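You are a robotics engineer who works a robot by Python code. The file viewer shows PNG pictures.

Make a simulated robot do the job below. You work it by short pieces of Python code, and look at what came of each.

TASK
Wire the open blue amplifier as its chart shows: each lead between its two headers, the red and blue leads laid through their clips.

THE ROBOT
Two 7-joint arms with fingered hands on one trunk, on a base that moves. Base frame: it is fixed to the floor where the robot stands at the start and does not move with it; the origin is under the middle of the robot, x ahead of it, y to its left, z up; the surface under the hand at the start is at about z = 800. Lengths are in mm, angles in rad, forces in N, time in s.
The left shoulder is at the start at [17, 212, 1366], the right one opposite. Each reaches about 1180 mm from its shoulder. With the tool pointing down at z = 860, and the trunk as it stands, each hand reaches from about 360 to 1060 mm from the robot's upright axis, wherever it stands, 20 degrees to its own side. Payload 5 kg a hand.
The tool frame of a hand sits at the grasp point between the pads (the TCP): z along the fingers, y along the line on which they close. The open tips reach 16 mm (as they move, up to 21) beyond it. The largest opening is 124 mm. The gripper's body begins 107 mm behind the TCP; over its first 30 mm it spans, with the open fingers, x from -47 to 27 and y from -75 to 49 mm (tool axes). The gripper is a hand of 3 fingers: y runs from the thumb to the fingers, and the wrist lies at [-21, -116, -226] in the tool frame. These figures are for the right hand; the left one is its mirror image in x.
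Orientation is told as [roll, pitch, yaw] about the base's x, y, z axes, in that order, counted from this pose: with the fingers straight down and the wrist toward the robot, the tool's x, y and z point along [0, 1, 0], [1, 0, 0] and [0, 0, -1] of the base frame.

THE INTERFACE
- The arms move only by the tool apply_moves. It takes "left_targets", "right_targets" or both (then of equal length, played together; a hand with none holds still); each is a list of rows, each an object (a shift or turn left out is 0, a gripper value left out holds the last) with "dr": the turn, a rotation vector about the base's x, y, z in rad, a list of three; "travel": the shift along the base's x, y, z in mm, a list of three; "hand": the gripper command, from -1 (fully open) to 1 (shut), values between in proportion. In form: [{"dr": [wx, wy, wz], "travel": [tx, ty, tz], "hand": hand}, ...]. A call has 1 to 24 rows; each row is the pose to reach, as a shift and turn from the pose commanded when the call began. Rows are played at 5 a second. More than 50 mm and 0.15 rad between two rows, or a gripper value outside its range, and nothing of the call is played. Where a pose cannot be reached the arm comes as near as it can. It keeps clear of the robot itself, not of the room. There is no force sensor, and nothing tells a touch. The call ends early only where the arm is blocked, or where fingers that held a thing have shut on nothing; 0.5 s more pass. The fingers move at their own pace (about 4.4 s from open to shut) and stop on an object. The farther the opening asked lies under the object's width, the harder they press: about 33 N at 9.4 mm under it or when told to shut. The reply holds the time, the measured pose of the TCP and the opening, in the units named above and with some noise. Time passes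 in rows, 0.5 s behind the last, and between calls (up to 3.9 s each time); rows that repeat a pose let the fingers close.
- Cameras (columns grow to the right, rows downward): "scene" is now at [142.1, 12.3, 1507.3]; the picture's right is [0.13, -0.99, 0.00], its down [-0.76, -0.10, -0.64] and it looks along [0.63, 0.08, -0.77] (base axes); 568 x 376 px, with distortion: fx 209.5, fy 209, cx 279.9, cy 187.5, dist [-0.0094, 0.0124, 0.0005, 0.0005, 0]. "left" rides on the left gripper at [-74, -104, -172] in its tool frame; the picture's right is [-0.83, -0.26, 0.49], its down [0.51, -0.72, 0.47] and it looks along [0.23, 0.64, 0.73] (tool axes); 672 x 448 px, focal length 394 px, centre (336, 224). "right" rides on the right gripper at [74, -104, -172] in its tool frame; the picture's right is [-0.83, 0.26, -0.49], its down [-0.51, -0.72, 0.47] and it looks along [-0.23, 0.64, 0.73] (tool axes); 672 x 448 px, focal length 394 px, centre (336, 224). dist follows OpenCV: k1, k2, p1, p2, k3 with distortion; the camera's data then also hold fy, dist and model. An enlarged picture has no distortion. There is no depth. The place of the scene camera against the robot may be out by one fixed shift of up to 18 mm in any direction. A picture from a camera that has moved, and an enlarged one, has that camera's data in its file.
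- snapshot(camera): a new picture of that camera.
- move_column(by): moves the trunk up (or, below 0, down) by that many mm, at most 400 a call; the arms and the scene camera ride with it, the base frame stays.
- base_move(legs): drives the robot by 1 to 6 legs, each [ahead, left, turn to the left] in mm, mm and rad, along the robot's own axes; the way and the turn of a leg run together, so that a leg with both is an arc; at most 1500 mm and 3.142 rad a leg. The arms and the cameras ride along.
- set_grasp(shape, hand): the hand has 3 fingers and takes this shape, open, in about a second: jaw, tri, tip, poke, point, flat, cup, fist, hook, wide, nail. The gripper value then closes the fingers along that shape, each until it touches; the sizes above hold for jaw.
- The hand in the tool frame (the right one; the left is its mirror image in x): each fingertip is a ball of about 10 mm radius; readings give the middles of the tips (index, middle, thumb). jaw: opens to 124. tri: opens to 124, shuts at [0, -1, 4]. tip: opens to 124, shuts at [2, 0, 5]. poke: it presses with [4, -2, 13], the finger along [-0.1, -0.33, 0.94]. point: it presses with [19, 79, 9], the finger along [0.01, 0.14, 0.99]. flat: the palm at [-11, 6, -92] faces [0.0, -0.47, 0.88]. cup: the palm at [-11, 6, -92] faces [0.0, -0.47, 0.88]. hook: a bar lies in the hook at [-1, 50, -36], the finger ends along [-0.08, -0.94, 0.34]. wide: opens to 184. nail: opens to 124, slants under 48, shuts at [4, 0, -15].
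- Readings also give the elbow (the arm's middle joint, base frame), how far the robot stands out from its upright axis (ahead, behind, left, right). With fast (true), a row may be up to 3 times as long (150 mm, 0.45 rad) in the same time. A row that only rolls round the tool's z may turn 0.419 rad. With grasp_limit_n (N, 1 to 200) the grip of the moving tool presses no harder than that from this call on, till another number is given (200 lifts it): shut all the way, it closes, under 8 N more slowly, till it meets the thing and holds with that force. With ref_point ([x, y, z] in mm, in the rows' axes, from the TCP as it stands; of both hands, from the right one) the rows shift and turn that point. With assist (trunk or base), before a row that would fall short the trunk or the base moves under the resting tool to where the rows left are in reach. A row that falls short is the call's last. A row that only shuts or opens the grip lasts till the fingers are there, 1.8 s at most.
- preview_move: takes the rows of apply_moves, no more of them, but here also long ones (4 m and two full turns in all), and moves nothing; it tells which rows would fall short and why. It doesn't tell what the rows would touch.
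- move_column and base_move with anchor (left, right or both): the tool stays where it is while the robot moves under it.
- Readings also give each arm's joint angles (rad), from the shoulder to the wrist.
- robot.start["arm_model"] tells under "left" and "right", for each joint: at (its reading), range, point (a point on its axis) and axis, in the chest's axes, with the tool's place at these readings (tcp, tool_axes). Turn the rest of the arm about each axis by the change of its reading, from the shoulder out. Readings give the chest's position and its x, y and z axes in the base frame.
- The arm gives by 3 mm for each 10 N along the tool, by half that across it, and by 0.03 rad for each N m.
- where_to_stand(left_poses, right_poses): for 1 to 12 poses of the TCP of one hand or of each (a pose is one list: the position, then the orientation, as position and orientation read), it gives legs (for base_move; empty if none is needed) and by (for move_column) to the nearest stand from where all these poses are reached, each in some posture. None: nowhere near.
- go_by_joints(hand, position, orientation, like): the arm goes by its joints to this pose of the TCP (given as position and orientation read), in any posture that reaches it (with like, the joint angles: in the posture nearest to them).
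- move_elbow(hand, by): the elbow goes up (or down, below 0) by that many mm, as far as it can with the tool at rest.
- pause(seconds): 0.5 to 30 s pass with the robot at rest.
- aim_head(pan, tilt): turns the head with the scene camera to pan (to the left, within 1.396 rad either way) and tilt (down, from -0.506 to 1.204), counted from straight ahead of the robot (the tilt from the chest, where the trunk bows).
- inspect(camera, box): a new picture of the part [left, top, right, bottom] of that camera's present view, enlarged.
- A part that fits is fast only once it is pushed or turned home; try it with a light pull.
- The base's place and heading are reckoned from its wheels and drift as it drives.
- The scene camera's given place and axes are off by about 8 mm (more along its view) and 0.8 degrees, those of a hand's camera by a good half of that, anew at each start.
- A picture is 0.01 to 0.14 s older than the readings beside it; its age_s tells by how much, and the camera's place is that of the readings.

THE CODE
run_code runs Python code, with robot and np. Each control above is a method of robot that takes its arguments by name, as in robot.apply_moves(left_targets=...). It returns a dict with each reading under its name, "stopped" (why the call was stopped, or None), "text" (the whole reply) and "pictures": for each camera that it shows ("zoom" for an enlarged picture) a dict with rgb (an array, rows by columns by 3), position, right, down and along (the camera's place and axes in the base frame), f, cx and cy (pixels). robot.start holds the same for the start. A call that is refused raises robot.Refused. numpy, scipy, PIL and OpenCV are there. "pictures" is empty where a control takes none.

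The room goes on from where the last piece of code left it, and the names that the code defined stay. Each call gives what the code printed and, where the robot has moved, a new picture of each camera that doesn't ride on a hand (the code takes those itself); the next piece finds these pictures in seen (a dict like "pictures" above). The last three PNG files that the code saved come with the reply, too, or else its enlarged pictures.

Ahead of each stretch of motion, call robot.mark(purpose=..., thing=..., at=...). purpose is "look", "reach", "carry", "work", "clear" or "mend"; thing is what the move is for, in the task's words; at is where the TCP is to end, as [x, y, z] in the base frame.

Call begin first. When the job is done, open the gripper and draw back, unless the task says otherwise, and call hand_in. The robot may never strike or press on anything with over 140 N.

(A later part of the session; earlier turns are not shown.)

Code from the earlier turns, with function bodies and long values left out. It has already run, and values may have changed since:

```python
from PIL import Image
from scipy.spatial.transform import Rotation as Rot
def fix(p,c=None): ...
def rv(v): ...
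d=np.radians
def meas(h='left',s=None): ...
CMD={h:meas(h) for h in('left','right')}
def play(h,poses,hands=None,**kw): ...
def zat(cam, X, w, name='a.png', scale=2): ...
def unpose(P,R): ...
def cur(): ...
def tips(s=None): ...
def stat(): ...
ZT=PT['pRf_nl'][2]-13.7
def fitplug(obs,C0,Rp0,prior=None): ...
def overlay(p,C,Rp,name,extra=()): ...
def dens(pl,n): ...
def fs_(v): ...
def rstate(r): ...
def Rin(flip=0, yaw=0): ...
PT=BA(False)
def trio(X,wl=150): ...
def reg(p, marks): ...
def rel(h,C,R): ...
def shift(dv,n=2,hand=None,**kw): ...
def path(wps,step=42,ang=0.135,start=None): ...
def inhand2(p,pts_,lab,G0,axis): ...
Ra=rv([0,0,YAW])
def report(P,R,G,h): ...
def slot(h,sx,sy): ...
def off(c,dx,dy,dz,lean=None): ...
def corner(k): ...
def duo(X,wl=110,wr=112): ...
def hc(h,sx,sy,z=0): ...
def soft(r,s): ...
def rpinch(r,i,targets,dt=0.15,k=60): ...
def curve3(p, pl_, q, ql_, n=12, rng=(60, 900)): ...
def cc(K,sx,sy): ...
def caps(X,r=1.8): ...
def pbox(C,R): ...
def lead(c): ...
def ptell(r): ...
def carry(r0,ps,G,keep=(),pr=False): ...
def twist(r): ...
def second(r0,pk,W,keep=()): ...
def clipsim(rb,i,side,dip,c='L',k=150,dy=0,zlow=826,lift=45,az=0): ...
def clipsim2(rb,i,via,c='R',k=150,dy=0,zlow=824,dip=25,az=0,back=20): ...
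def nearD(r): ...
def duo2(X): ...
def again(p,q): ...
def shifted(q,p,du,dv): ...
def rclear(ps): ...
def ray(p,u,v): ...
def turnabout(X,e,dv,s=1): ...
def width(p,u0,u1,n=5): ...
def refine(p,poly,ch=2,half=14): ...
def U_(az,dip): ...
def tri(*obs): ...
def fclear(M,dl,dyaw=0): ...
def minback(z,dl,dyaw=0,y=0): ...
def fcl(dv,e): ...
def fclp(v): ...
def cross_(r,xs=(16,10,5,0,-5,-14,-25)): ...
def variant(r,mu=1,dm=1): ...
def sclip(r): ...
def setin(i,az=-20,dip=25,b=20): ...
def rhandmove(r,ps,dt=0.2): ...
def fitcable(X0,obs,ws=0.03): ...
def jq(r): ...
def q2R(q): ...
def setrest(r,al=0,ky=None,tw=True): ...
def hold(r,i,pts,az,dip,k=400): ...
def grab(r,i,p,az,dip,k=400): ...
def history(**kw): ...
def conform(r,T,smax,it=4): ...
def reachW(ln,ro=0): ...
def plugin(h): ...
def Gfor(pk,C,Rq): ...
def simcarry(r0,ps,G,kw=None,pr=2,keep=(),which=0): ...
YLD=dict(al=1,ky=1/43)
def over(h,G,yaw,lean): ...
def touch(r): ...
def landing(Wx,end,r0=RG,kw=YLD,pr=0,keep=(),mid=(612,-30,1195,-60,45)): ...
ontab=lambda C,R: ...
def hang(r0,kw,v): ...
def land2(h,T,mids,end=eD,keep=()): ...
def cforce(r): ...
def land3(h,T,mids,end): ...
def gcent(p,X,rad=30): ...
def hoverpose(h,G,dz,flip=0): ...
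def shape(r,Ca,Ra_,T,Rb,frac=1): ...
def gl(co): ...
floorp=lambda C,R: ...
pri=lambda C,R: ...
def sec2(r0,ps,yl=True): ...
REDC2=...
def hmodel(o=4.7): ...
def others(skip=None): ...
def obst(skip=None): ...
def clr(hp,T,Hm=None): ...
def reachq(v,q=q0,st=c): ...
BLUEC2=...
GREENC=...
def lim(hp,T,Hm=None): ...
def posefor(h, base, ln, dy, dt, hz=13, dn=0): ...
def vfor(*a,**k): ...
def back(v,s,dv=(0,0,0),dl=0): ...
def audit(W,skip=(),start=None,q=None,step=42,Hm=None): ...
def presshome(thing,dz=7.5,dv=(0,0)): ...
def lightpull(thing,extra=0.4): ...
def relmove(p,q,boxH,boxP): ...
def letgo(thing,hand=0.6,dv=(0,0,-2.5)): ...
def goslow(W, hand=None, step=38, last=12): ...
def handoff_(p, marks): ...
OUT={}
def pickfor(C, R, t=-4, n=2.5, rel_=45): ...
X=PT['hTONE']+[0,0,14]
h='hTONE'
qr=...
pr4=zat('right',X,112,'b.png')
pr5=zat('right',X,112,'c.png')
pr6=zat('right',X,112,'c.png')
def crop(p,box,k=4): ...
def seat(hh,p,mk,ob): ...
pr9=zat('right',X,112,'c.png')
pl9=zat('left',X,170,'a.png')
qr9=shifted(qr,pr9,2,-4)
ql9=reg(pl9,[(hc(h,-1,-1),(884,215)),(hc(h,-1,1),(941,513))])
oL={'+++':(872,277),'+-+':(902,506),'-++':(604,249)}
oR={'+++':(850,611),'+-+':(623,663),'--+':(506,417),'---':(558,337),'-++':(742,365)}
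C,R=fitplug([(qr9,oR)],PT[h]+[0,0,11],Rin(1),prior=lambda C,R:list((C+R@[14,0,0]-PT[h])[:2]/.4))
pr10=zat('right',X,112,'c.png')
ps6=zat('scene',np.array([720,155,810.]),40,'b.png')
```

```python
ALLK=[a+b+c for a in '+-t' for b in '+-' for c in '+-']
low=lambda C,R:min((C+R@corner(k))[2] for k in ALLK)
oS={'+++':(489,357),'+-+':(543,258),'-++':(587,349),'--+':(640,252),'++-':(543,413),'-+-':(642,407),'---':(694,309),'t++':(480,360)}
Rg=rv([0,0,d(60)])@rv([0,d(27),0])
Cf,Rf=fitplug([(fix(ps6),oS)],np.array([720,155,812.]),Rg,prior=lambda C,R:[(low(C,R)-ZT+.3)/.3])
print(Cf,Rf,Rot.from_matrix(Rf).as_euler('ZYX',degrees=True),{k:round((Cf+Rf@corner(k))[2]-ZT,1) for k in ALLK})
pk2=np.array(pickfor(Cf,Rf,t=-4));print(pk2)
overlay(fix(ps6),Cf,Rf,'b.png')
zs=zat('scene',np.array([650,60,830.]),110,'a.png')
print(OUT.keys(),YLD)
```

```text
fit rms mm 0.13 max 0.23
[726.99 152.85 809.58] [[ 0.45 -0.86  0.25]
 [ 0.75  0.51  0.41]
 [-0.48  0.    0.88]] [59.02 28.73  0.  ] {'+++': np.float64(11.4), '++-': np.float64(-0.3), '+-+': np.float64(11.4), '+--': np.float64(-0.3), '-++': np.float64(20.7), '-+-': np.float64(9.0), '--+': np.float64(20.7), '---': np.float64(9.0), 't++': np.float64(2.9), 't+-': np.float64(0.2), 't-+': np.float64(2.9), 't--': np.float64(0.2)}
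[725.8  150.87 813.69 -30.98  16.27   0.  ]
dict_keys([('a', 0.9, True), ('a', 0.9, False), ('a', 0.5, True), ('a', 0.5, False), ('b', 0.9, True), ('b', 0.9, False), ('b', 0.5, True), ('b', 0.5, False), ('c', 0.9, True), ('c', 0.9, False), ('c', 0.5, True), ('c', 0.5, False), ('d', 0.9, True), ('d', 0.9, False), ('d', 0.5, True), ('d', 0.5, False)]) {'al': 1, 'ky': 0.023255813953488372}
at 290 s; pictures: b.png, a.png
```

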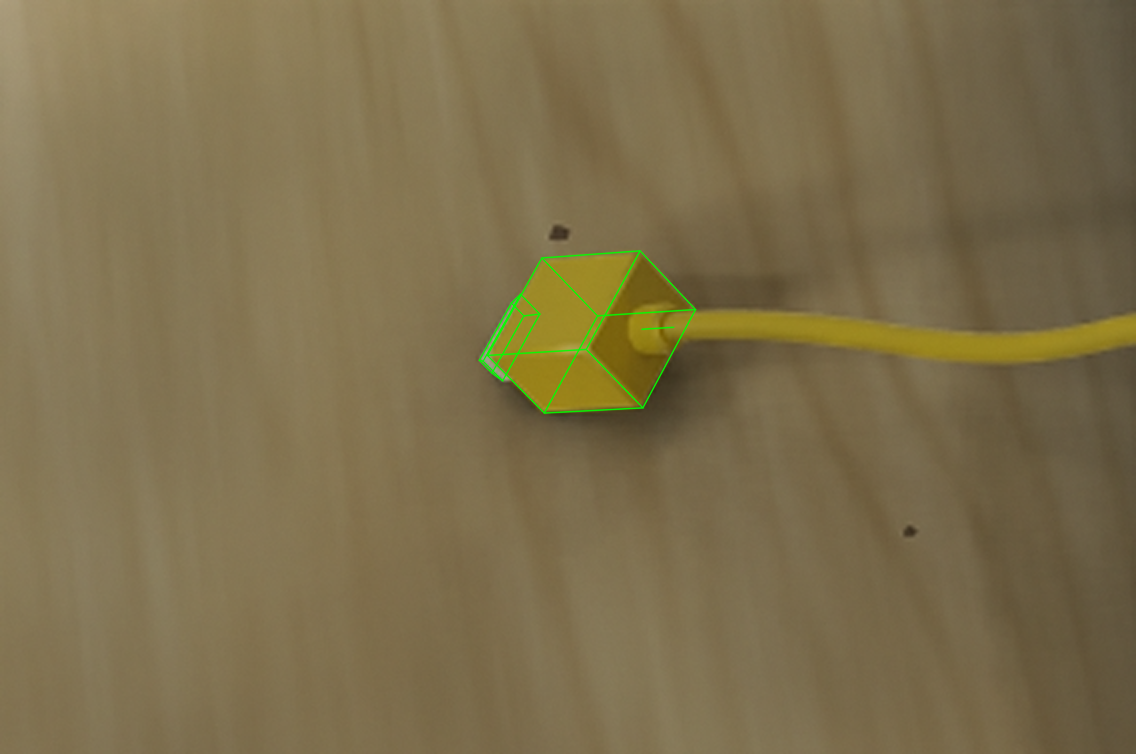

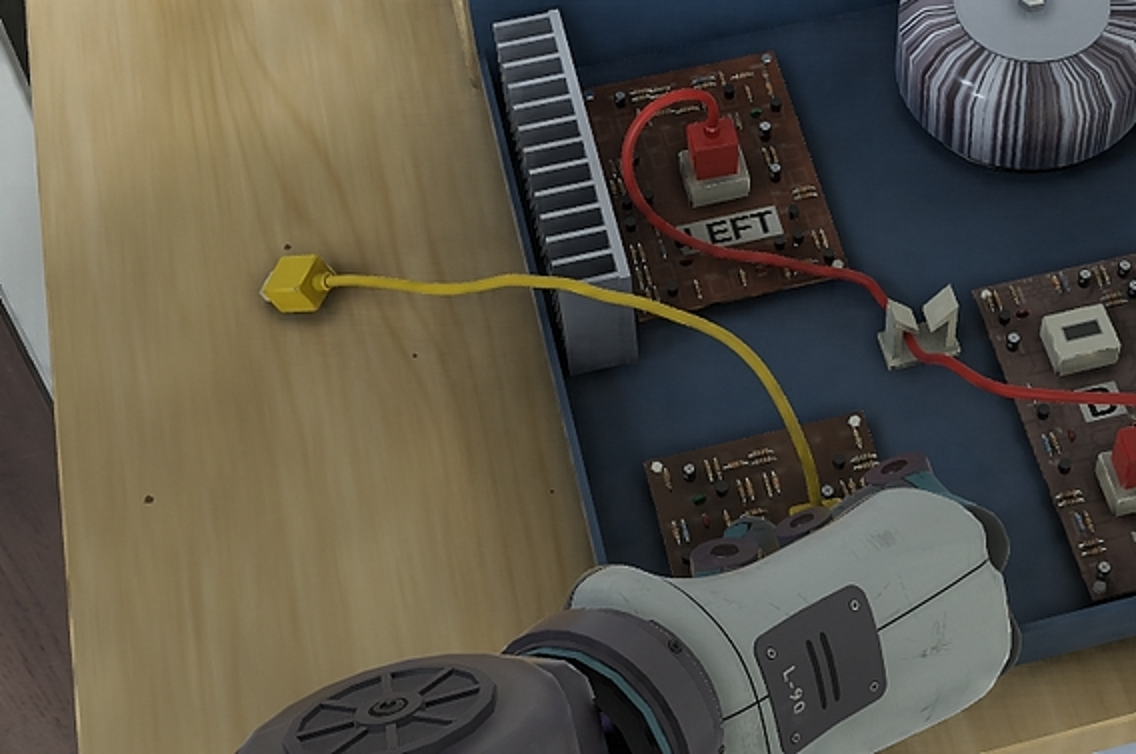

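```python
r_=OUT[('d',0.9,True)];r_=r_[0] if isinstance(r_,tuple) else r_
Xm=rstate(r_)[0];print(Xm.round().tolist())
A0=PT['hTONE']+[0,0,26];B0=Cf+Rf@[-16,0,0]
Xi=dens(Xm,200);i0=np.linalg.norm(Xi-A0,axis=1).argmin();Cm,Rm2=rstate(r_)[1:];i1=np.linalg.norm(Xi-(Cm+Rm2@[-16,0,0]),axis=1).argmin()
X0=Xi[np.linspace(i0,i1,9).astype(int)];s=np.linspace(0,1,9)[:,None];X0=X0+(A0-X0[0])*(1-s)+(B0-X0[-1])*s
U=[(340,281),(390,285),(450,290),(510,281),(570,286),(640,303),(700,325),(750,357),(790,420),(810,470),(816,500)]
YELC=fitcable(X0,[(fix(zs),U)]);print(YELC[::6].round().tolist(),np.linalg.norm(np.diff(YELC,axis=0),axis=1).sum())
CVS=[REDC2,BLUEC2,GREENC,YELC]
c0=cur();pk2=np.array(pickfor(Cf-[1.3,0.8,0],Rf,t=-4));hv=back(pk2,42)
W=[back(c0,14,dv=(0,-1.5,2)),back(c0,42,dv=(-4,2,4)),np.array([535,65,885,-74,35,-5.]),np.array([600,140,885,-58,25,0.]),np.array([680,150,874,-39,18,0.]),hv]
print([w.round().tolist() for w in W]);audit(W,Hm=hmodel(28))
```

```text
[[562.0, -14.0, 853.0], [564.0, -14.0, 869.0], [574.0, -11.0, 882.0], [586.0, -6.0, 891.0], [599.0, 1.0, 896.0], [611.0, 12.0, 897.0], [621.0, 24.0, 894.0], [632.0, 35.0, 889.0], [643.0, 45.0, 884.0], [655.0, 54.0, 878.0], [665.0, 64.0, 870.0], [674.0, 75.0, 862.0], [682.0, 86.0, 854.0], [691.0, 96.0, 846.0], [700.0, 107.0, 838.0], [710.0, 117.0, 831.0], [719.0, 128.0, 823.0], [727.0, 140.0, 816.0]]
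rms 0.14
[[562.0, -13.0, 855.0], [572.0, -10.0, 881.0], [594.0, -2.0, 896.0], [615.0, 14.0, 899.0], [633.0, 33.0, 893.0], [651.0, 51.0, 882.0], [667.0, 70.0, 869.0], [679.0, 89.0, 854.0], [693.0, 107.0, 840.0], [708.0, 125.0, 827.0]] 268.5932843390082
[[551.0, -14.0, 847.0, -80.0, 42.0, -10.0], [528.0, -9.0, 869.0, -80.0, 42.0, -10.0], [535.0, 65.0, 885.0, -74.0, 35.0, -5.0], [600.0, 140.0, 885.0, -58.0, 25.0, 0.0], [680.0, 150.0, 874.0, -39.0, 18.0, 0.0], [718.0, 140.0, 854.0, -31.0, 16.0, 0.0]]
red 27.8 at 1 / 51 [28, 29, 34, 40, 45, 53, 62, 72, 81, 90, 99, 107, 115, 115, 109, 103, 94, 86, 80, 75, 72, 71, 72, 74, 75, 76]
blue 99.8 at 0 / 51 [100, 102, 107, 114, 126, 138, 150, 163, 175, 186, 196, 206, 216, 226, 236, 246, 254, 263, 271, 280, 288, 295, 301, 296, 284, 273]
green 119.6 at 0 / 51 [120, 122, 127, 133, 141, 150, 159, 170, 179, 188, 196, 204, 211, 218, 226, 233, 239, 244, 250, 257, 263, 268, 273, 276, 268, 255]
yellow 15.5 at 0 / 51 [16, 28, 40, 43, 35, 26, 21, 20, 25, 32, 38, 44, 49, 48, 46, 42, 38, 32, 27, 24, 25, 28, 33, 36, 40, 45]
parts 25.3 at 0 / 51 [25, 28, 33, 39, 35, 32, 32, 32, 36, 42, 50, 60, 68, 78, 88, 100, 111, 122, 124, 119, 115, 113, 112, 110, 106, 103]
boxes 17.0 at 0 / 51 [17, 23, 23, 27, 33, 37, 38, 39, 43, 43, 43, 45, 49, 55, 60, 66, 69, 65, 61, 61, 61, 60, 59, 55, 49, 43]
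right hand 110 rows 10
2 [534  60 885 -75  36  -5] [ 0.84  0.73 -1.48  2.35 -0.01 -1.04  0.17] [ 356  604 1067] err 0.0 [(43, 'wallL', 5), (47, 'wallF', 5)]
5 [598 139 885 -59  25   0] [ 0.89  0.79 -1.33  2.28  0.25 -1.17  0.33] [ 363  627 1098] err 0.0 [(69, 'wallL', 0), (73, 'sinkL', 1)]
8 [685 150 872 -38  18   0] [ 0.9   0.69 -1.21  2.07  0.32 -1.26  0.53] [ 389  589 1081] err 0.0 [(59, 'sinkL', 2), (63, 'table', 0)]
9 [718 140 854 -31  16   0] [ 0.9   0.61 -1.19  1.96  0.29 -1.28  0.6 ] [ 402  560 1066] err 0.0 [(43, 'sinkL', 2), (45, 'table', 0)]
at 290 s; pictures: none, as the robot has not moved
```

```python
W=[back(c0,14,dv=(0,-1.5,2)),back(c0,42,dv=(-5,-1,4)),np.array([532,65,885,-74,35,-5.]),np.array([600,140,885,-58,25,0.]),np.array([680,150,874,-39,18,0.]),hv]
audit(W,Hm=hmodel(6),step=36)
robot.mark(purpose='clear',thing='plug of the yellow lead in TONE',at=[float(v) for v in W[1][:3]])
ps=path(W,step=36);print([unpose(*p).round().tolist() for p in ps[:4]])
ps=path(W[:2],step=22)+path(W[2:],step=40,start=W[1]);print(len(ps))
robot.mark(purpose='reach',thing='free plug of the yellow lead',at=[float(v) for v in pk2[:3]])
play('left',ps,[None]*4+[0.5]*(len(ps)-4));stat()
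pl,ps_,pr=trio(Cf,200)
```

```text
red 38.1 at 0 / 52 [38, 42, 48, 53, 60, 69, 79, 89, 100, 110, 118, 124, 130, 135, 131, 125, 118, 110, 102, 94, 88, 84, 82, 81, 80, 78]
blue 117.6 at 0 / 52 [118, 121, 126, 132, 143, 155, 167, 178, 190, 201, 211, 221, 230, 239, 248, 256, 263, 268, 273, 279, 285, 292, 298, 301, 290, 278]
green 137.1 at 0 / 52 [137, 140, 145, 150, 157, 166, 176, 185, 195, 204, 213, 220, 227, 234, 240, 245, 249, 251, 253, 257, 261, 266, 271, 275, 274, 261]
yellow 15.4 at 0 / 52 [15, 17, 24, 31, 27, 25, 27, 33, 42, 51, 58, 64, 68, 70, 67, 64, 60, 55, 49, 43, 38, 34, 32, 31, 29, 28]
parts 5.2 at 0 / 52 [5, 8, 18, 29, 30, 32, 33, 39, 46, 56, 65, 74, 82, 90, 98, 106, 115, 123, 132, 140, 134, 129, 125, 122, 117, 111]
boxes 17.0 at 0 / 52 [17, 23, 23, 26, 33, 37, 39, 39, 42, 44, 43, 44, 48, 53, 58, 64, 68, 67, 63, 61, 61, 61, 60, 58, 52, 46]
right hand 110 rows 11
2 [530  39 883 -77  38  -7] [ 0.83  0.7  -1.49  2.33 -0.06 -1.02  0.15] [ 358  593 1058] err 0.0 [(39, 'wallL', 5), (41, 'wallF', 5)]
5 [574 126 885 -64  28  -1] [ 0.87  0.8  -1.37  2.32  0.18 -1.14  0.28] [ 357  628 1094] err 0.0 [(59, 'wallL', 0), (76, 'table', 0)]
8 [659 149 878 -44  19   0] [ 0.9   0.73 -1.24  2.14  0.32 -1.23  0.47] [ 381  604 1088] err 0.0 [(61, 'sinkL', 2), (70, 'table', 0)]
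10 [718 140 854 -31  16   0] [ 0.9   0.61 -1.19  1.96  0.29 -1.28  0.6 ] [ 401  560 1066] err 0.0 [(43, 'sinkL', 2), (45, 'table', 0)]
[[537.0, -13.0, 859.0, -80.0, 42.0, -10.0], [528.0, 5.0, 877.0, -79.0, 41.0, -9.0], [530.0, 39.0, 883.0, -77.0, 38.0, -7.0], [534.0, 73.0, 885.0, -73.0, 34.0, -4.0]]
12
t 293.4 None cmd [718.44 139.98 854.01 -30.98  16.27   0.  ] meas [718.43 139.95 855.2  -31.19  16.04   0.3 ] w 27.4 tips [[-1.0, 25.0, 4.2], [13.5, -3.6, -55.9], [1.3, -26.3, 3.2]] q [0.894, 0.613, -1.185, 1.958, 0.298, -1.285, 0.597] elb [402.0, 558.4, 1065.7]
at 293 s; pictures: scene, a.png, b.png, c.png
```

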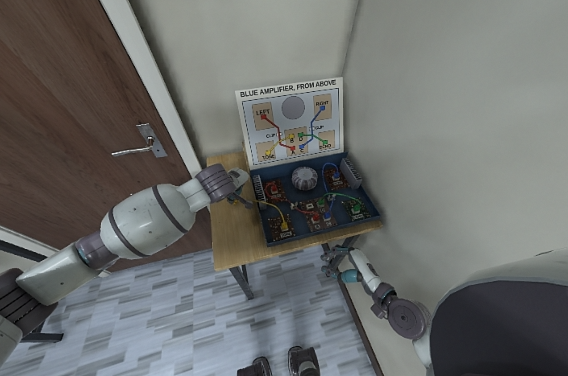

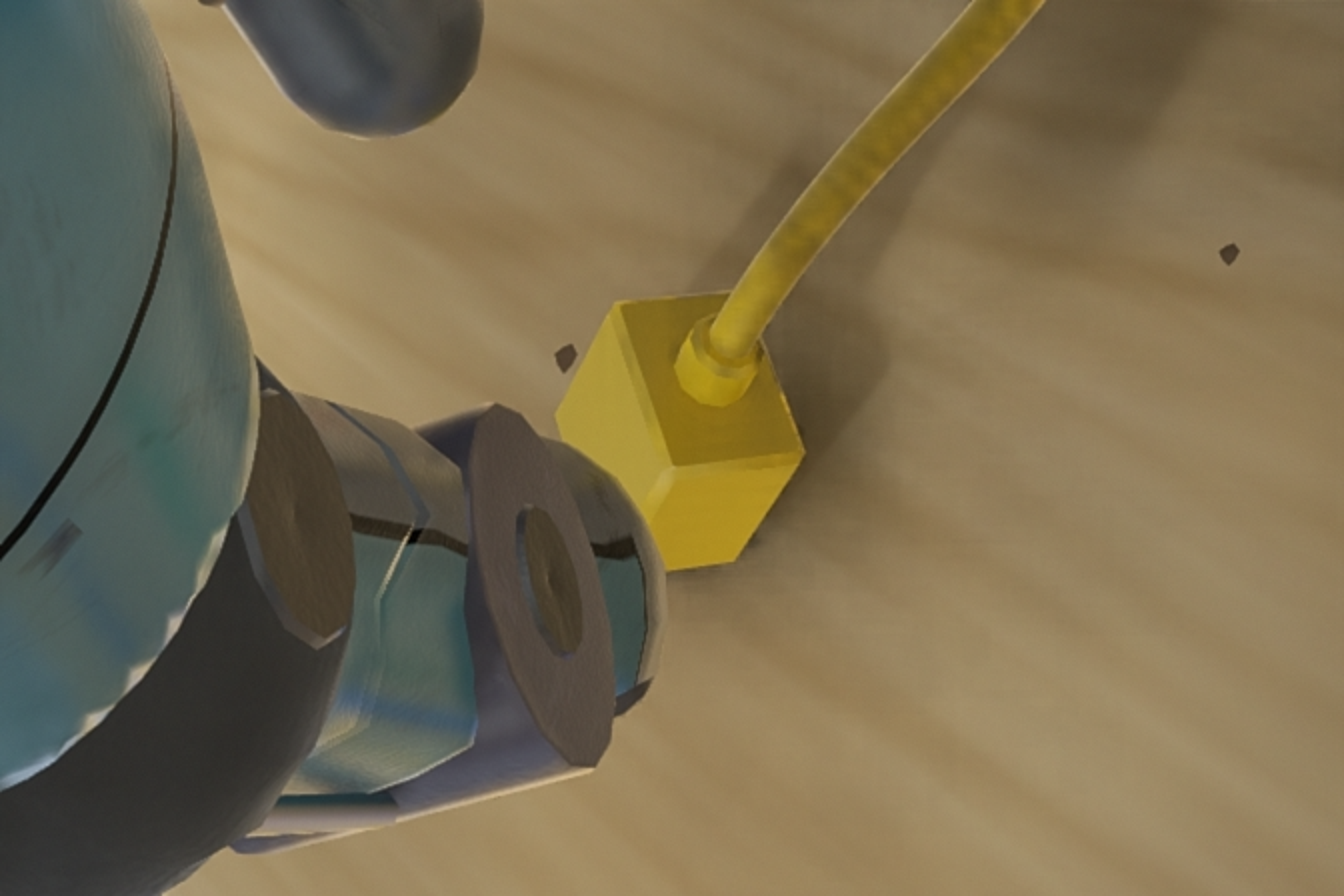

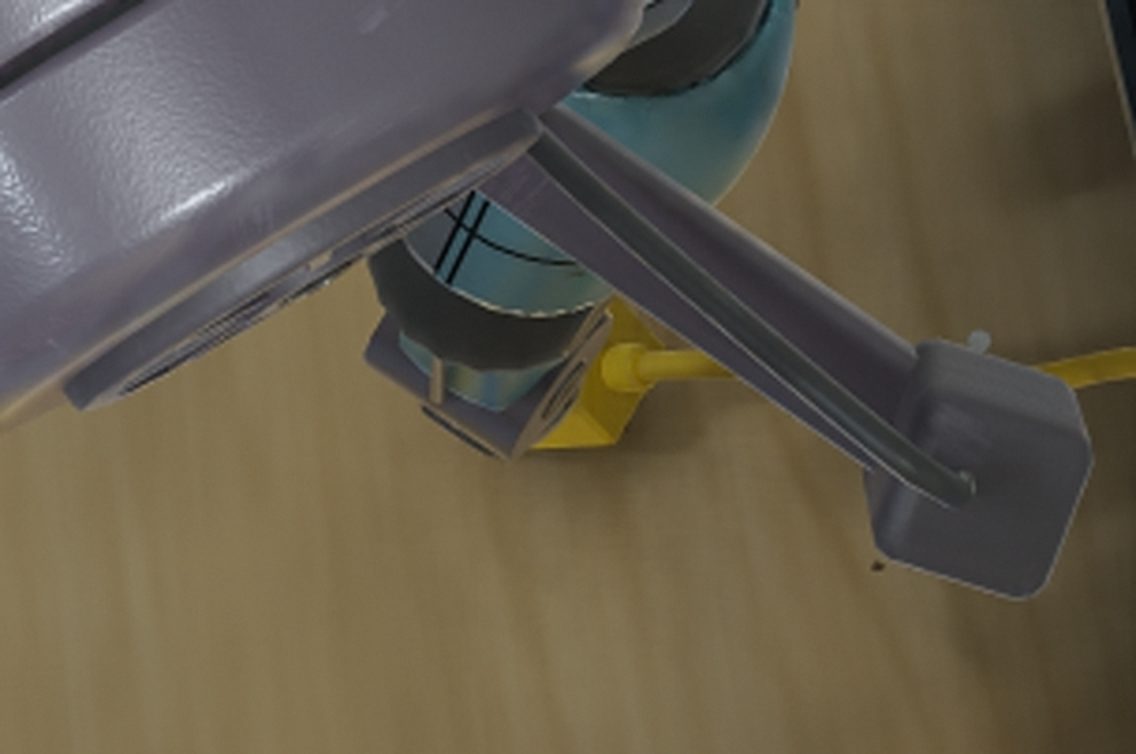

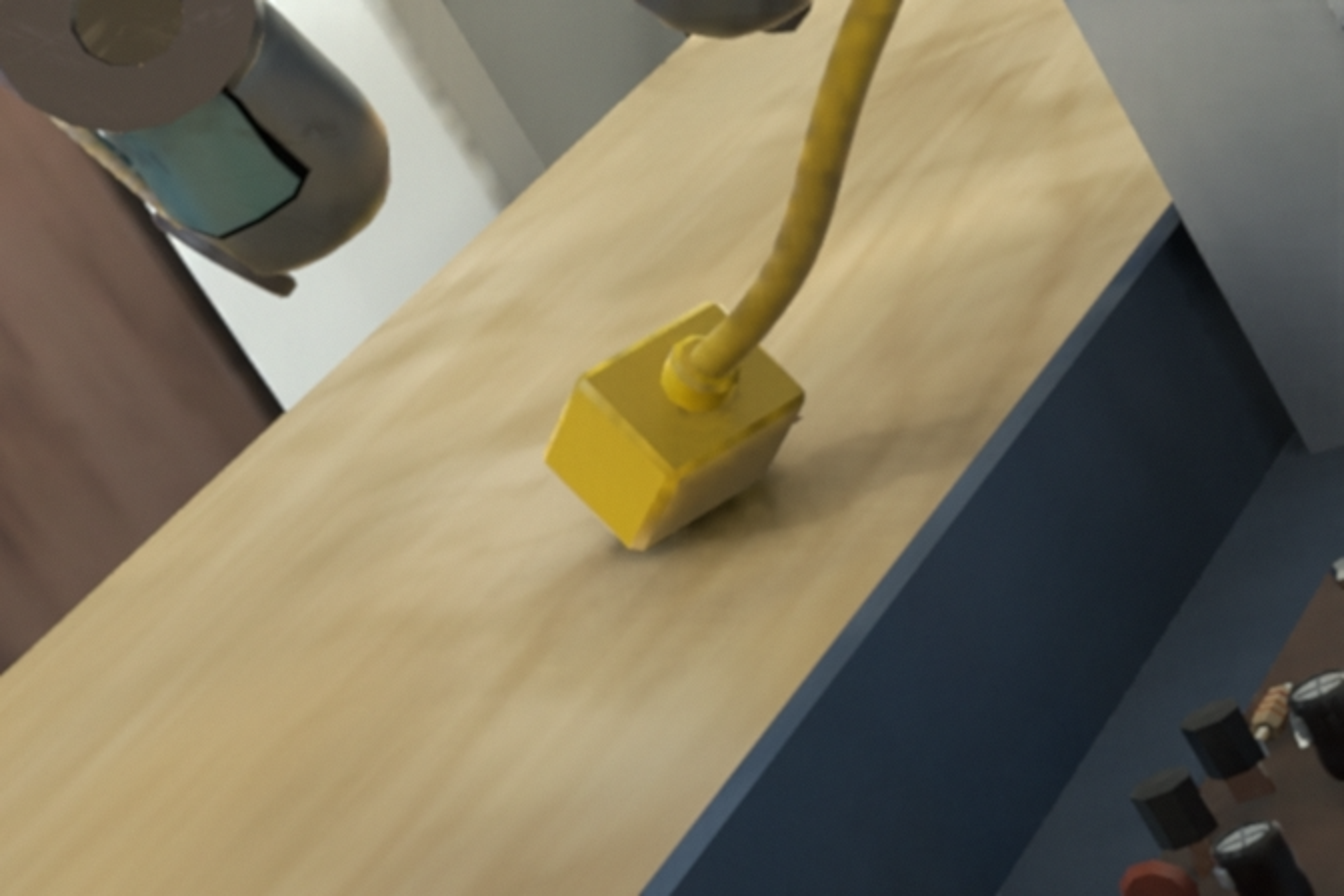

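```python
oL={'--+':(616,301),'-++':(671,468),'-+-':(807,453),'++-':(734,563),'+-+':(554,416)}
oR={'-++':(580,377),'--+':(713,298),'---':(808,397),'-+-':(674,478),'+++':(543,460),'++-':(634,554)}
for nm,ob in(('left',[(fix(pl),oL)]),('right',[(fix(pr),oR)]),('l+s',[(fix(pl),oL),(fix(ps6),oS)]),('all',[(fix(pl),oL),(fix(ps6),oS),(fix(pr),oR)])):
    C,R=fitplug(ob,Cf,Rf,prior=lambda C,R:[(low(C,R)-ZT+.3)/.5]);print(nm,C,Rot.from_matrix(R).as_euler('ZYX',degrees=True))
    if nm=='left': Cl,Rl=C,R
for t_,n_,rl in((-4.5,2.5,45),(-5.5,2.5,45),(-5.5,2.5,50),(-5.5,2.5,40)):
    pk=pickfor(Cl,Rf,t=t_,n=n_,rel_=rl);Gt=Gfor(pk,Cl,Rf)
    tp=np.array([[-3.1,15,5],[-0.5,-16.5,3]]);print(t_,n_,rl,pk,'tips in plug',((tp-Gt[0])@Gt[1]).round(1).tolist())
    hb=np.array(hoverpose('hB',Gt,26,0));hb0=np.array(hoverpose('hB',Gt,8,0));print(hb)
    CVS=[REDC2,BLUEC2,GREENC];audit([hb0],start=hb,Hm=hmodel(0))
```

```text
fit rms mm 0.09 max 0.19
left [725.7  150.65 809.59] [60.47 27.47  1.79]
fit rms mm 0.15 max 0.3
right [731.62 153.73 809.86] [58.88 30.01  0.54]
fit rms mm 0.64 max 1.87
l+s [729.48 152.75 805.74] [59.98 27.03  0.19]
fit rms mm 0.95 max 1.97
all [726.27 151.51 810.7 ] [60.21 28.72  0.9 ]
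-4.5 2.5 45 [724.28 148.3  813.95 -30.98  16.27   0.  ] tips in plug [[-5.6, -15.0, 0.7], [-5.2, 16.5, 3.9]]
[ 628.4  -130.58  859.98  -88.28  -45.      0.  ]
red 28.5 at 2 / 3 [33, 31, 28]
blue 47.4 at 2 / 3 [48, 48, 47]
green 9.3 at 2 / 3 [11, 10, 9]
parts 2.0 at 2 / 3 [7, 4, 2]
boxes 17.0 at 2 / 3 [25, 21, 17]
right hand 173 rows 1
0 [ 628 -131  842  -88  -45    0] [ 1.14  0.15 -1.2   1.16  1.5  -1.29 -0.6 ] [ 521  351 1105] err 110.7 [(17, 'trafo', 9), (20, 'floor', 5)]
-5.5 2.5 45 [723.83 147.54 814.43 -30.98  16.27   0.  ] tips in plug [[-6.6, -15.0, 0.7], [-6.2, 16.5, 3.9]]
[ 628.4  -130.58  860.98  -88.28  -45.      0.  ]
red 28.9 at 2 / 3 [33, 31, 29]
blue 47.5 at 2 / 3 [48, 48, 48]
green 9.3 at 2 / 3 [11, 10, 9]
parts 2.5 at 2 / 3 [7, 4, 2]
boxes 17.0 at 2 / 3 [26, 21, 17]
right hand 173 rows 1
0 [ 628 -131  843  -88  -45    0] [ 1.14  0.15 -1.2   1.16  1.5  -1.3  -0.6 ] [ 521  351 1105] err 110.4 [(17, 'trafo', 9), (21, 'floor', 5)]
-5.5 2.5 50 [723.83 147.54 814.43 -30.98  21.27   0.  ] tips in plug [[-6.5, -15.0, 0.6], [-6.3, 16.5, 3.8]]
[ 628.4  -130.58  860.98  -88.28  -40.      0.  ]
red 28.9 at 2 / 3 [33, 31, 29]
blue 46.3 at 2 / 3 [47, 47, 46]
green 8.7 at 2 / 3 [10, 10, 9]
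parts 2.3 at 2 / 3 [8, 4, 2]
boxes 21.0 at 2 / 3 [31, 27, 21]
right hand 173 rows 1
0 [ 628 -131  843  -88  -40    0] [ 1.15  0.17 -1.25  1.22  1.5  -1.23 -0.6 ] [ 523  360 1109] err 100.3 [(21, 'floor', 5), (23, 'trafo', 9)]
-5.5 2.5 40 [723.83 147.54 814.43 -30.98  11.27   0.  ] tips in plug [[-6.8, -15.0, 0.8], [-6.1, 16.5, 4.0]]
[ 628.4  -130.58  860.98  -88.28  -50.      0.  ]
red 28.9 at 2 / 3 [33, 31, 29]
blue 48.4 at 2 / 3 [49, 49, 48]
green 9.9 at 2 / 3 [11, 10, 10]
parts 2.6 at 2 / 3 [7, 4, 3]
boxes 9.0 at 2 / 3 [14, 12, 9]
right hand 173 rows 1
0 [ 628 -131  843  -88  -50    0] [ 1.13  0.13 -1.15  1.1   1.5  -1.35 -0.6 ] [ 518  341 1100] err 117.8 [(9, 'chart', 18), (11, 'trafo', 9)]
at 293 s; pictures: none, as the robot has not moved
```

```python
Cy=np.array([726.0,151.0,809.7]);Ry=Rot.from_euler('ZYX',[60,28.5,0],degrees=True).as_matrix()
pk2=np.array(pickfor(Cy,Ry,t=-3.8,n=2.0,rel_=47));pk2[2]-=1.0;print(pk2)
goslow([back(pk2,14),pk2],step=30,last=14)
pl,ps_,pr=trio(Cy,150);print(((tips()[[0,2]]-Cy)@Ry).round(1))
```

```text
[724.81 148.93 812.27 -30.    18.5    0.  ]
t 294.4 None cmd [724.81 148.93 812.27 -30.    18.5    0.  ] meas [725.33 148.5  814.11 -30.16  18.22   0.06] w 27.6 tips [[-1.0, 25.0, 4.2], [13.5, -3.6, -55.9], [1.3, -26.3, 3.2]] q [0.853, 0.599, -1.206, 1.89, 0.211, -1.236, 0.609] elb [389.1, 552.7, 1052.7]
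[[ -4.6 -25.7   2.8]
 [ -3.6  25.6   5.3]]
at 294 s; pictures: scene, a.png, b.png, c.png
```

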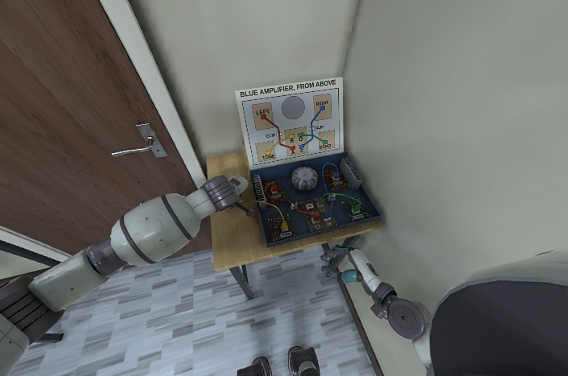

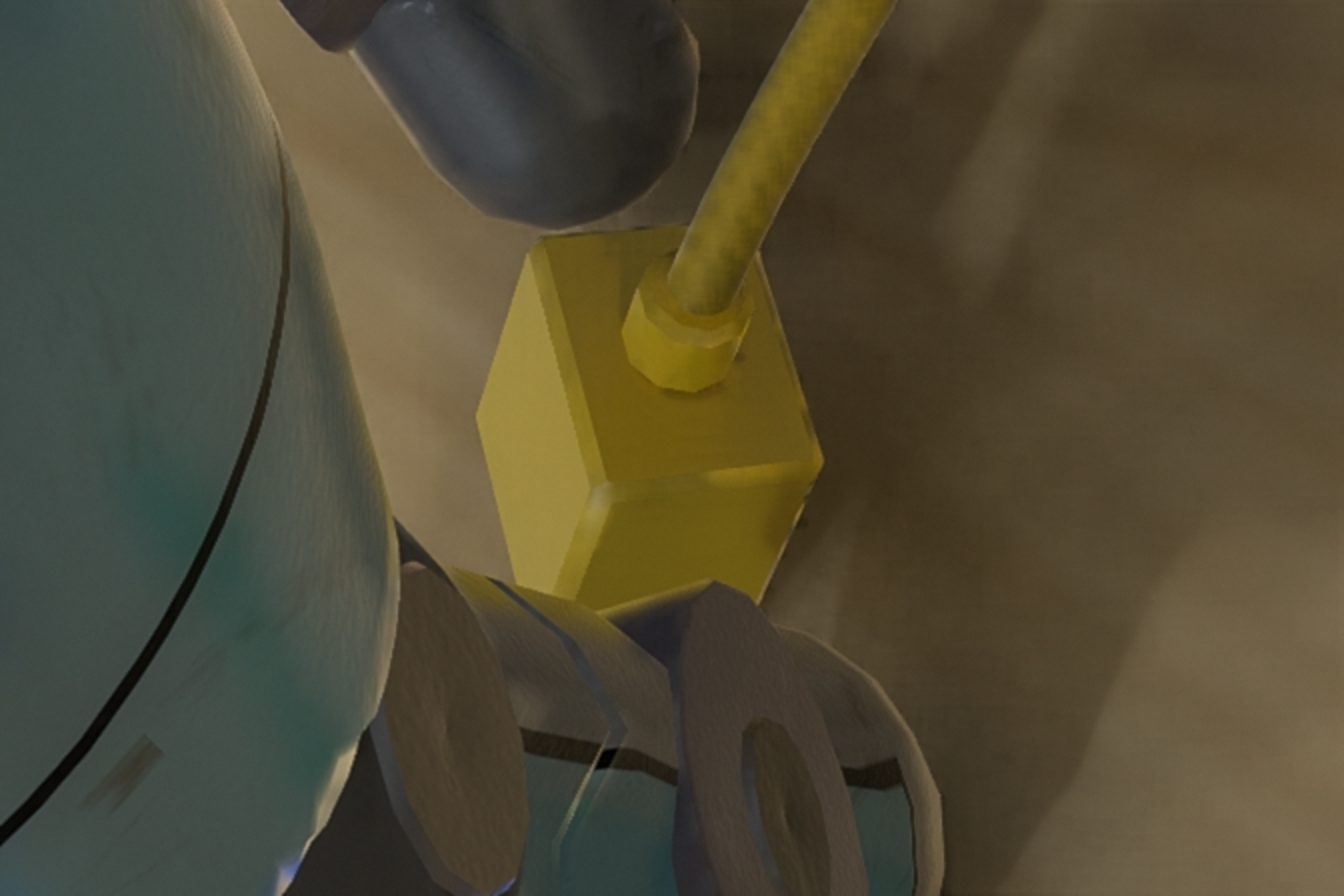

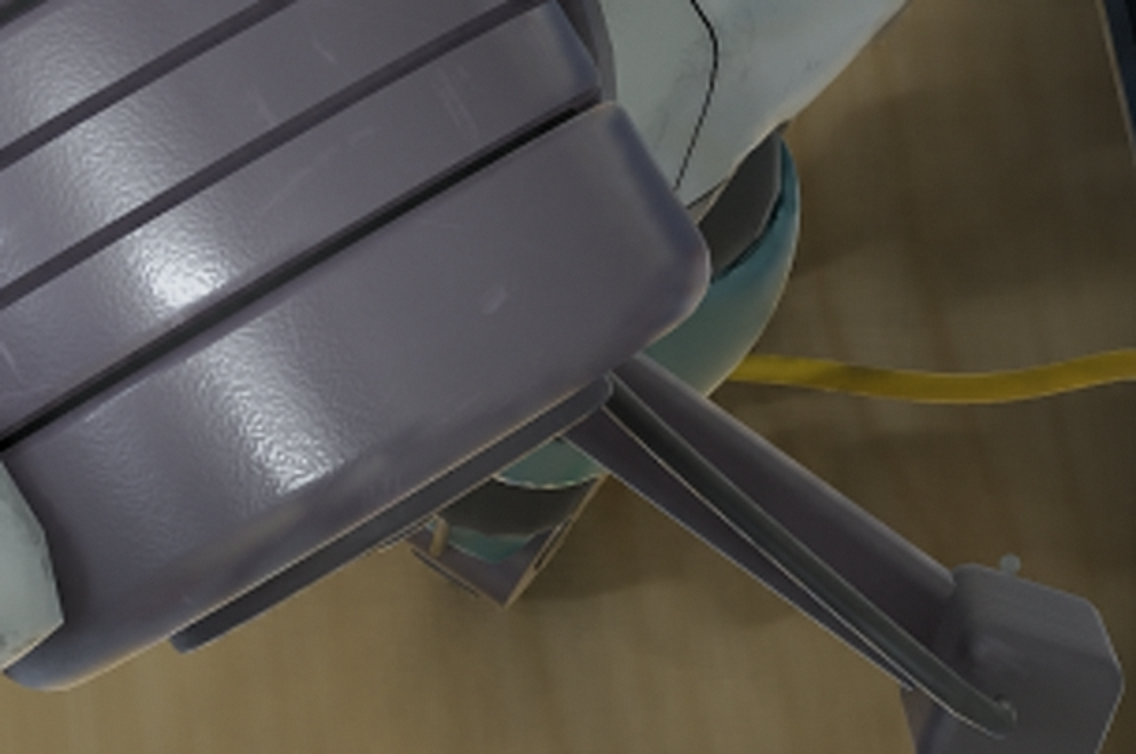

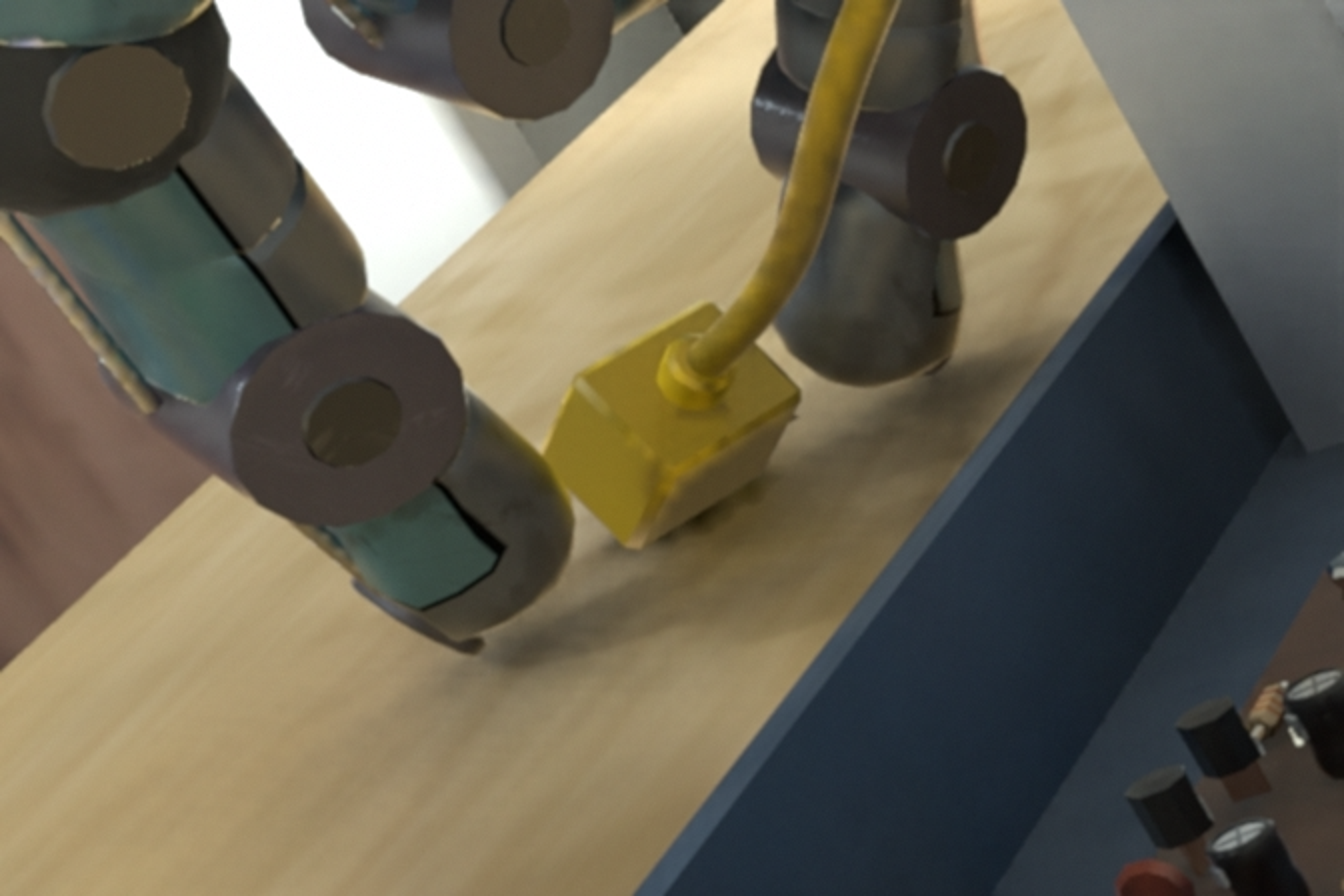

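```python
oL={'--+':(534,237),'-++':(598,492),'-+-':(827,462),'+-+':(474,418)}
C,R=fitplug([(fix(pl),oL)],Cy,Ry,prior=lambda C,R:[(low(C,R)-ZT+.3)/.5]);print(C,Rot.from_matrix(R).as_euler('ZYX',degrees=True),((tips()[[0,2]]-C)@R).round(1).tolist())
Pm,Rm_=meas('left');tp=Pm+np.array([[-3.1,15,5],[-0.5,-16.5,3]])@Rm_.T;print(((tp-C)@R).round(1).tolist(),tp[:,2]-ZT)
```

```text
fit rms mm 0.11 max 0.23
[725.01 149.94 809.78] [59.89 28.83  0.64] [[-3.3, -26.0, 3.7], [-2.4, 25.4, 5.6]]
[[-4.1, -16.0, 1.6], [-3.8, 15.5, 4.5]] [13.6  16.35]
at 294 s; pictures: none, as the robot has not moved
```

```python
P_,R_=CMD['left'];p1=(P_-Ry[:,2]*2.0-Ry[:,0]*0.3,R_)
play('left',[p1,p1],[None,1]);stat()
pl,ps_,pr=trio(Cy,150);zs=zat('scene',np.array([640,20,830.]),130,'b.png')
```

```text
t 296.0 None cmd [724.2  147.88 810.66 -30.    18.5    0.  ] meas [726.25 147.99 812.71 -29.95  18.28  -0.24] w 10.2 tips [[-1.7, 15.7, 5.1], [12.3, -4.9, -64.3], [2.1, -14.8, 2.6]] q [0.852, 0.597, -1.206, 1.892, 0.206, -1.236, 0.611] elb [389.5, 554.3, 1051.3]
at 296 s; pictures: scene, a.png, c.png, b.png
```

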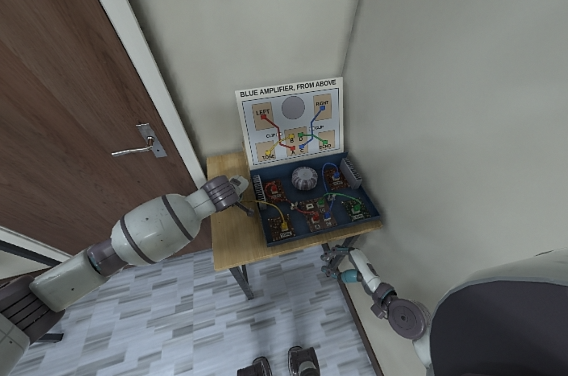

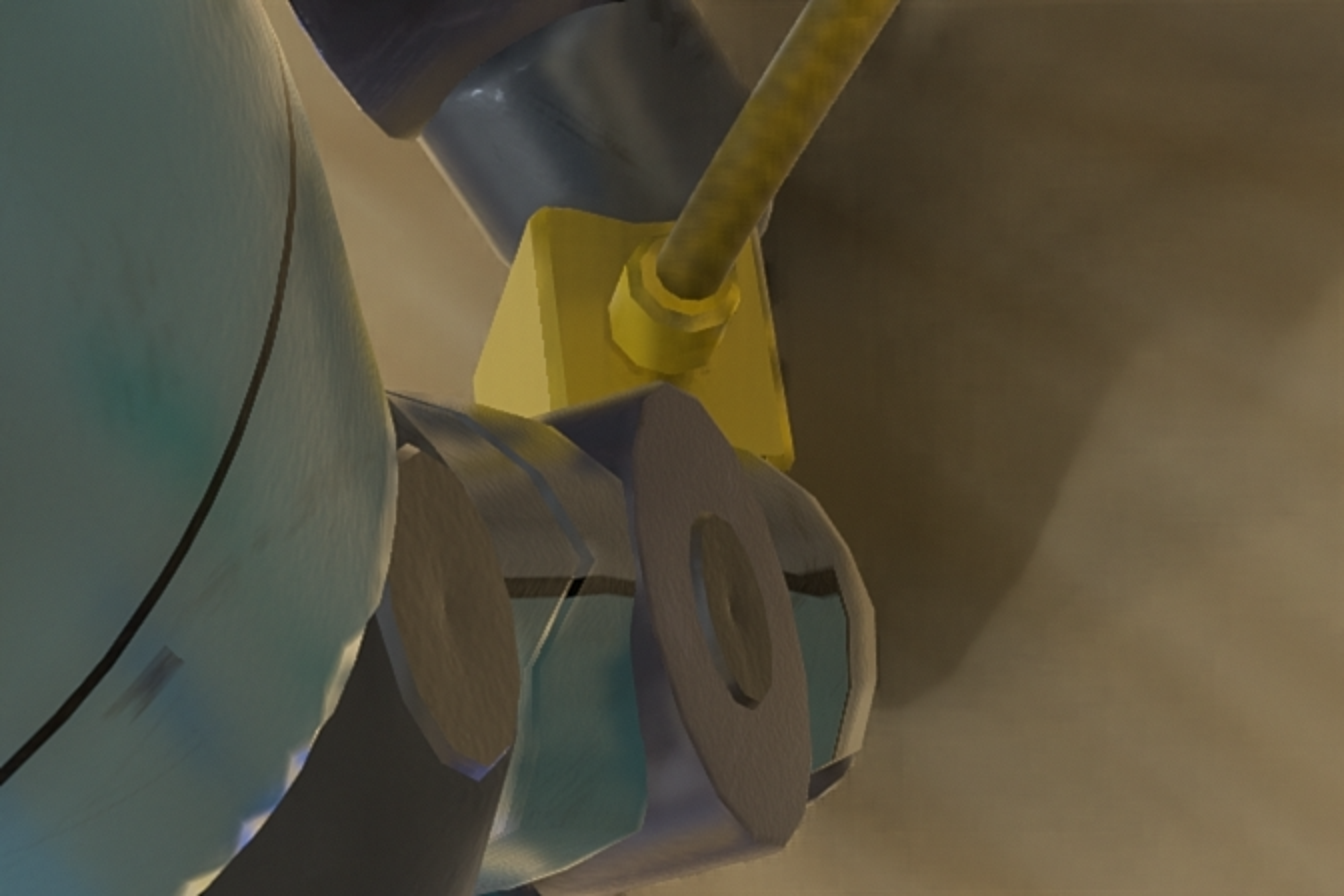

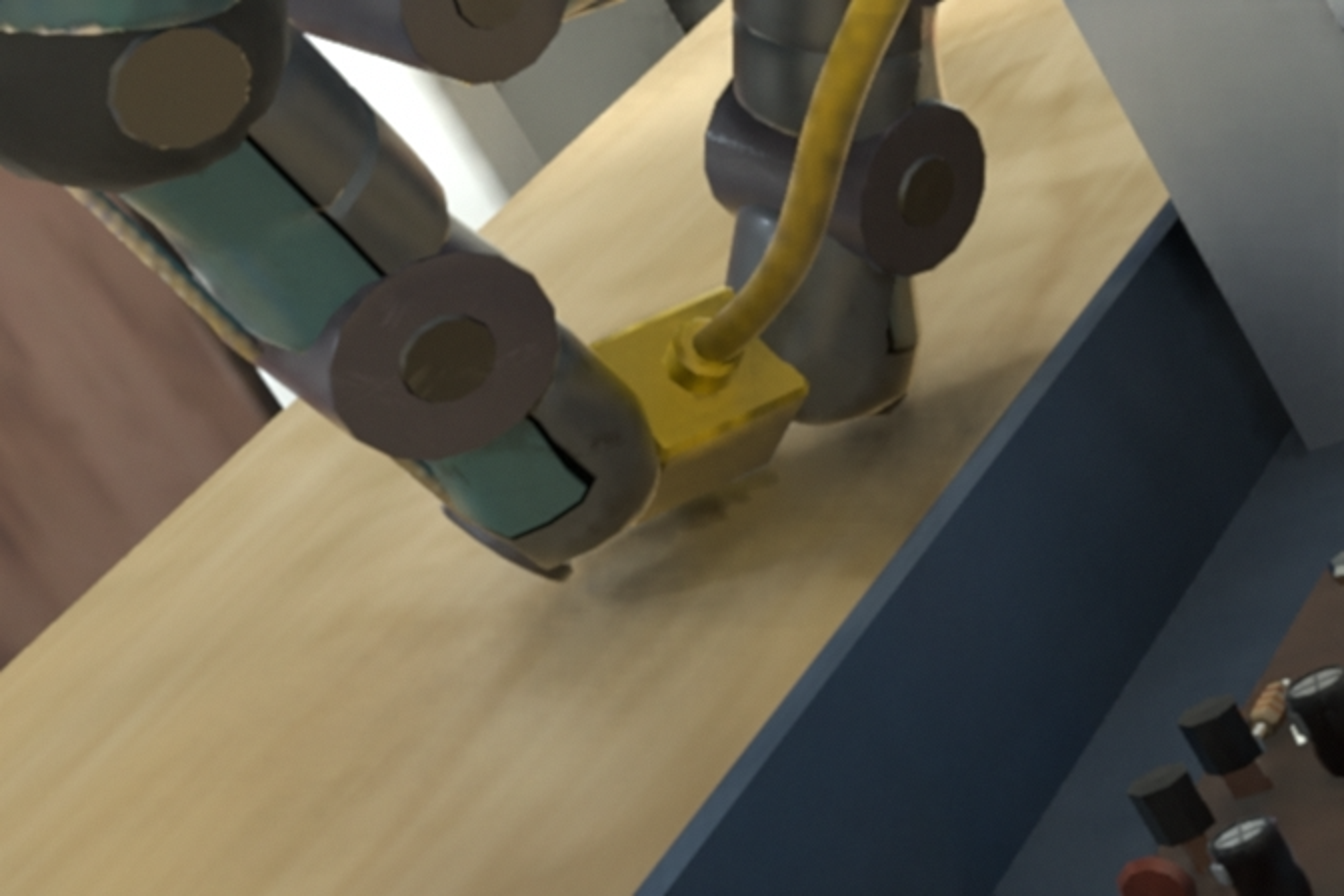

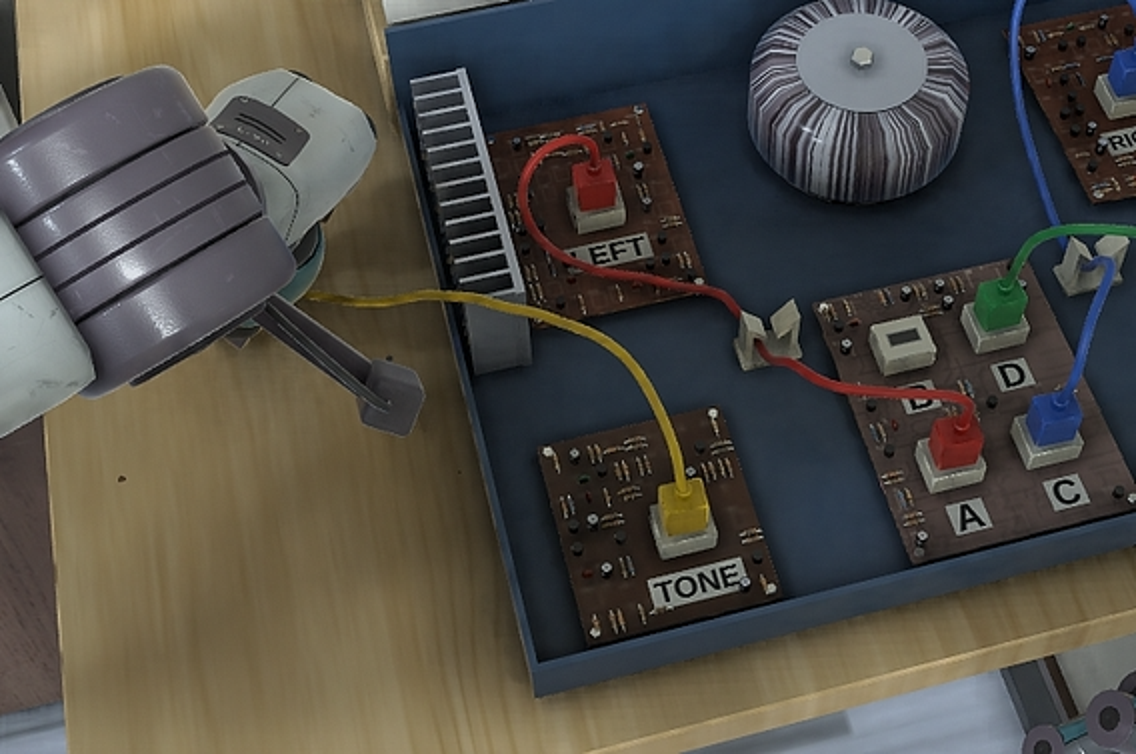

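```python
oL={'--+':(537,204),'-+-':(797,468),'+-+':(470,384),'-00':(664,325),'boot':(687,281)}
oR={'--+':(726,284),'---':(813,384),'-+-':(672,457),'+--':(768,463),'boot':(709,346)}
C,R=fitplug([(fix(pl),oL)],Cy,Ry,prior=lambda C,R:list((C-Cy)/1.5));print(C,Rot.from_matrix(R).as_euler('ZYX',degrees=True),((tips()[[0,2]]-C)@R).round(1).tolist())
C2,R2=fitplug([(fix(pr),oR)],Cy,Ry,prior=lambda C,R:list((C-[731.6,153.7,810])/2));print(C2,Rot.from_matrix(R2).as_euler('ZYX',degrees=True))
overlay(fix(pl),C,R,'a.png');overlay(fix(pr),C2,R2,'c.png')
Rm2=Rot.from_matrix([R,R2]).mean().as_matrix()
Pm,Rm_=meas('left');G=(Rm_.T@(C-Pm),Rm_.T@Rm2);GY2=G;print(G)
hB=np.array(hoverpose('hB',G,27,0));print(hB)
```

```text
fit rms mm 0.24 max 0.54
[727.95 151.02 812.61] [58.06 27.19  6.24] [[-2.8, -16.0, -0.4], [-2.7, 14.8, 0.2]]
fit rms mm 0.15 max 0.32
[732.26 152.44 810.91] [58.81 29.67  3.86]
(array([ 2.27, -0.05,  5.69]), array([[ 0.69,  0.09,  0.72],
       [ 0.02, -0.99,  0.1 ],
       [ 0.73, -0.06, -0.68]]))
[ 624.37 -130.98  859.59  -81.14  -43.27    1.7 ]
at 296 s; pictures: a.png, c.png
```

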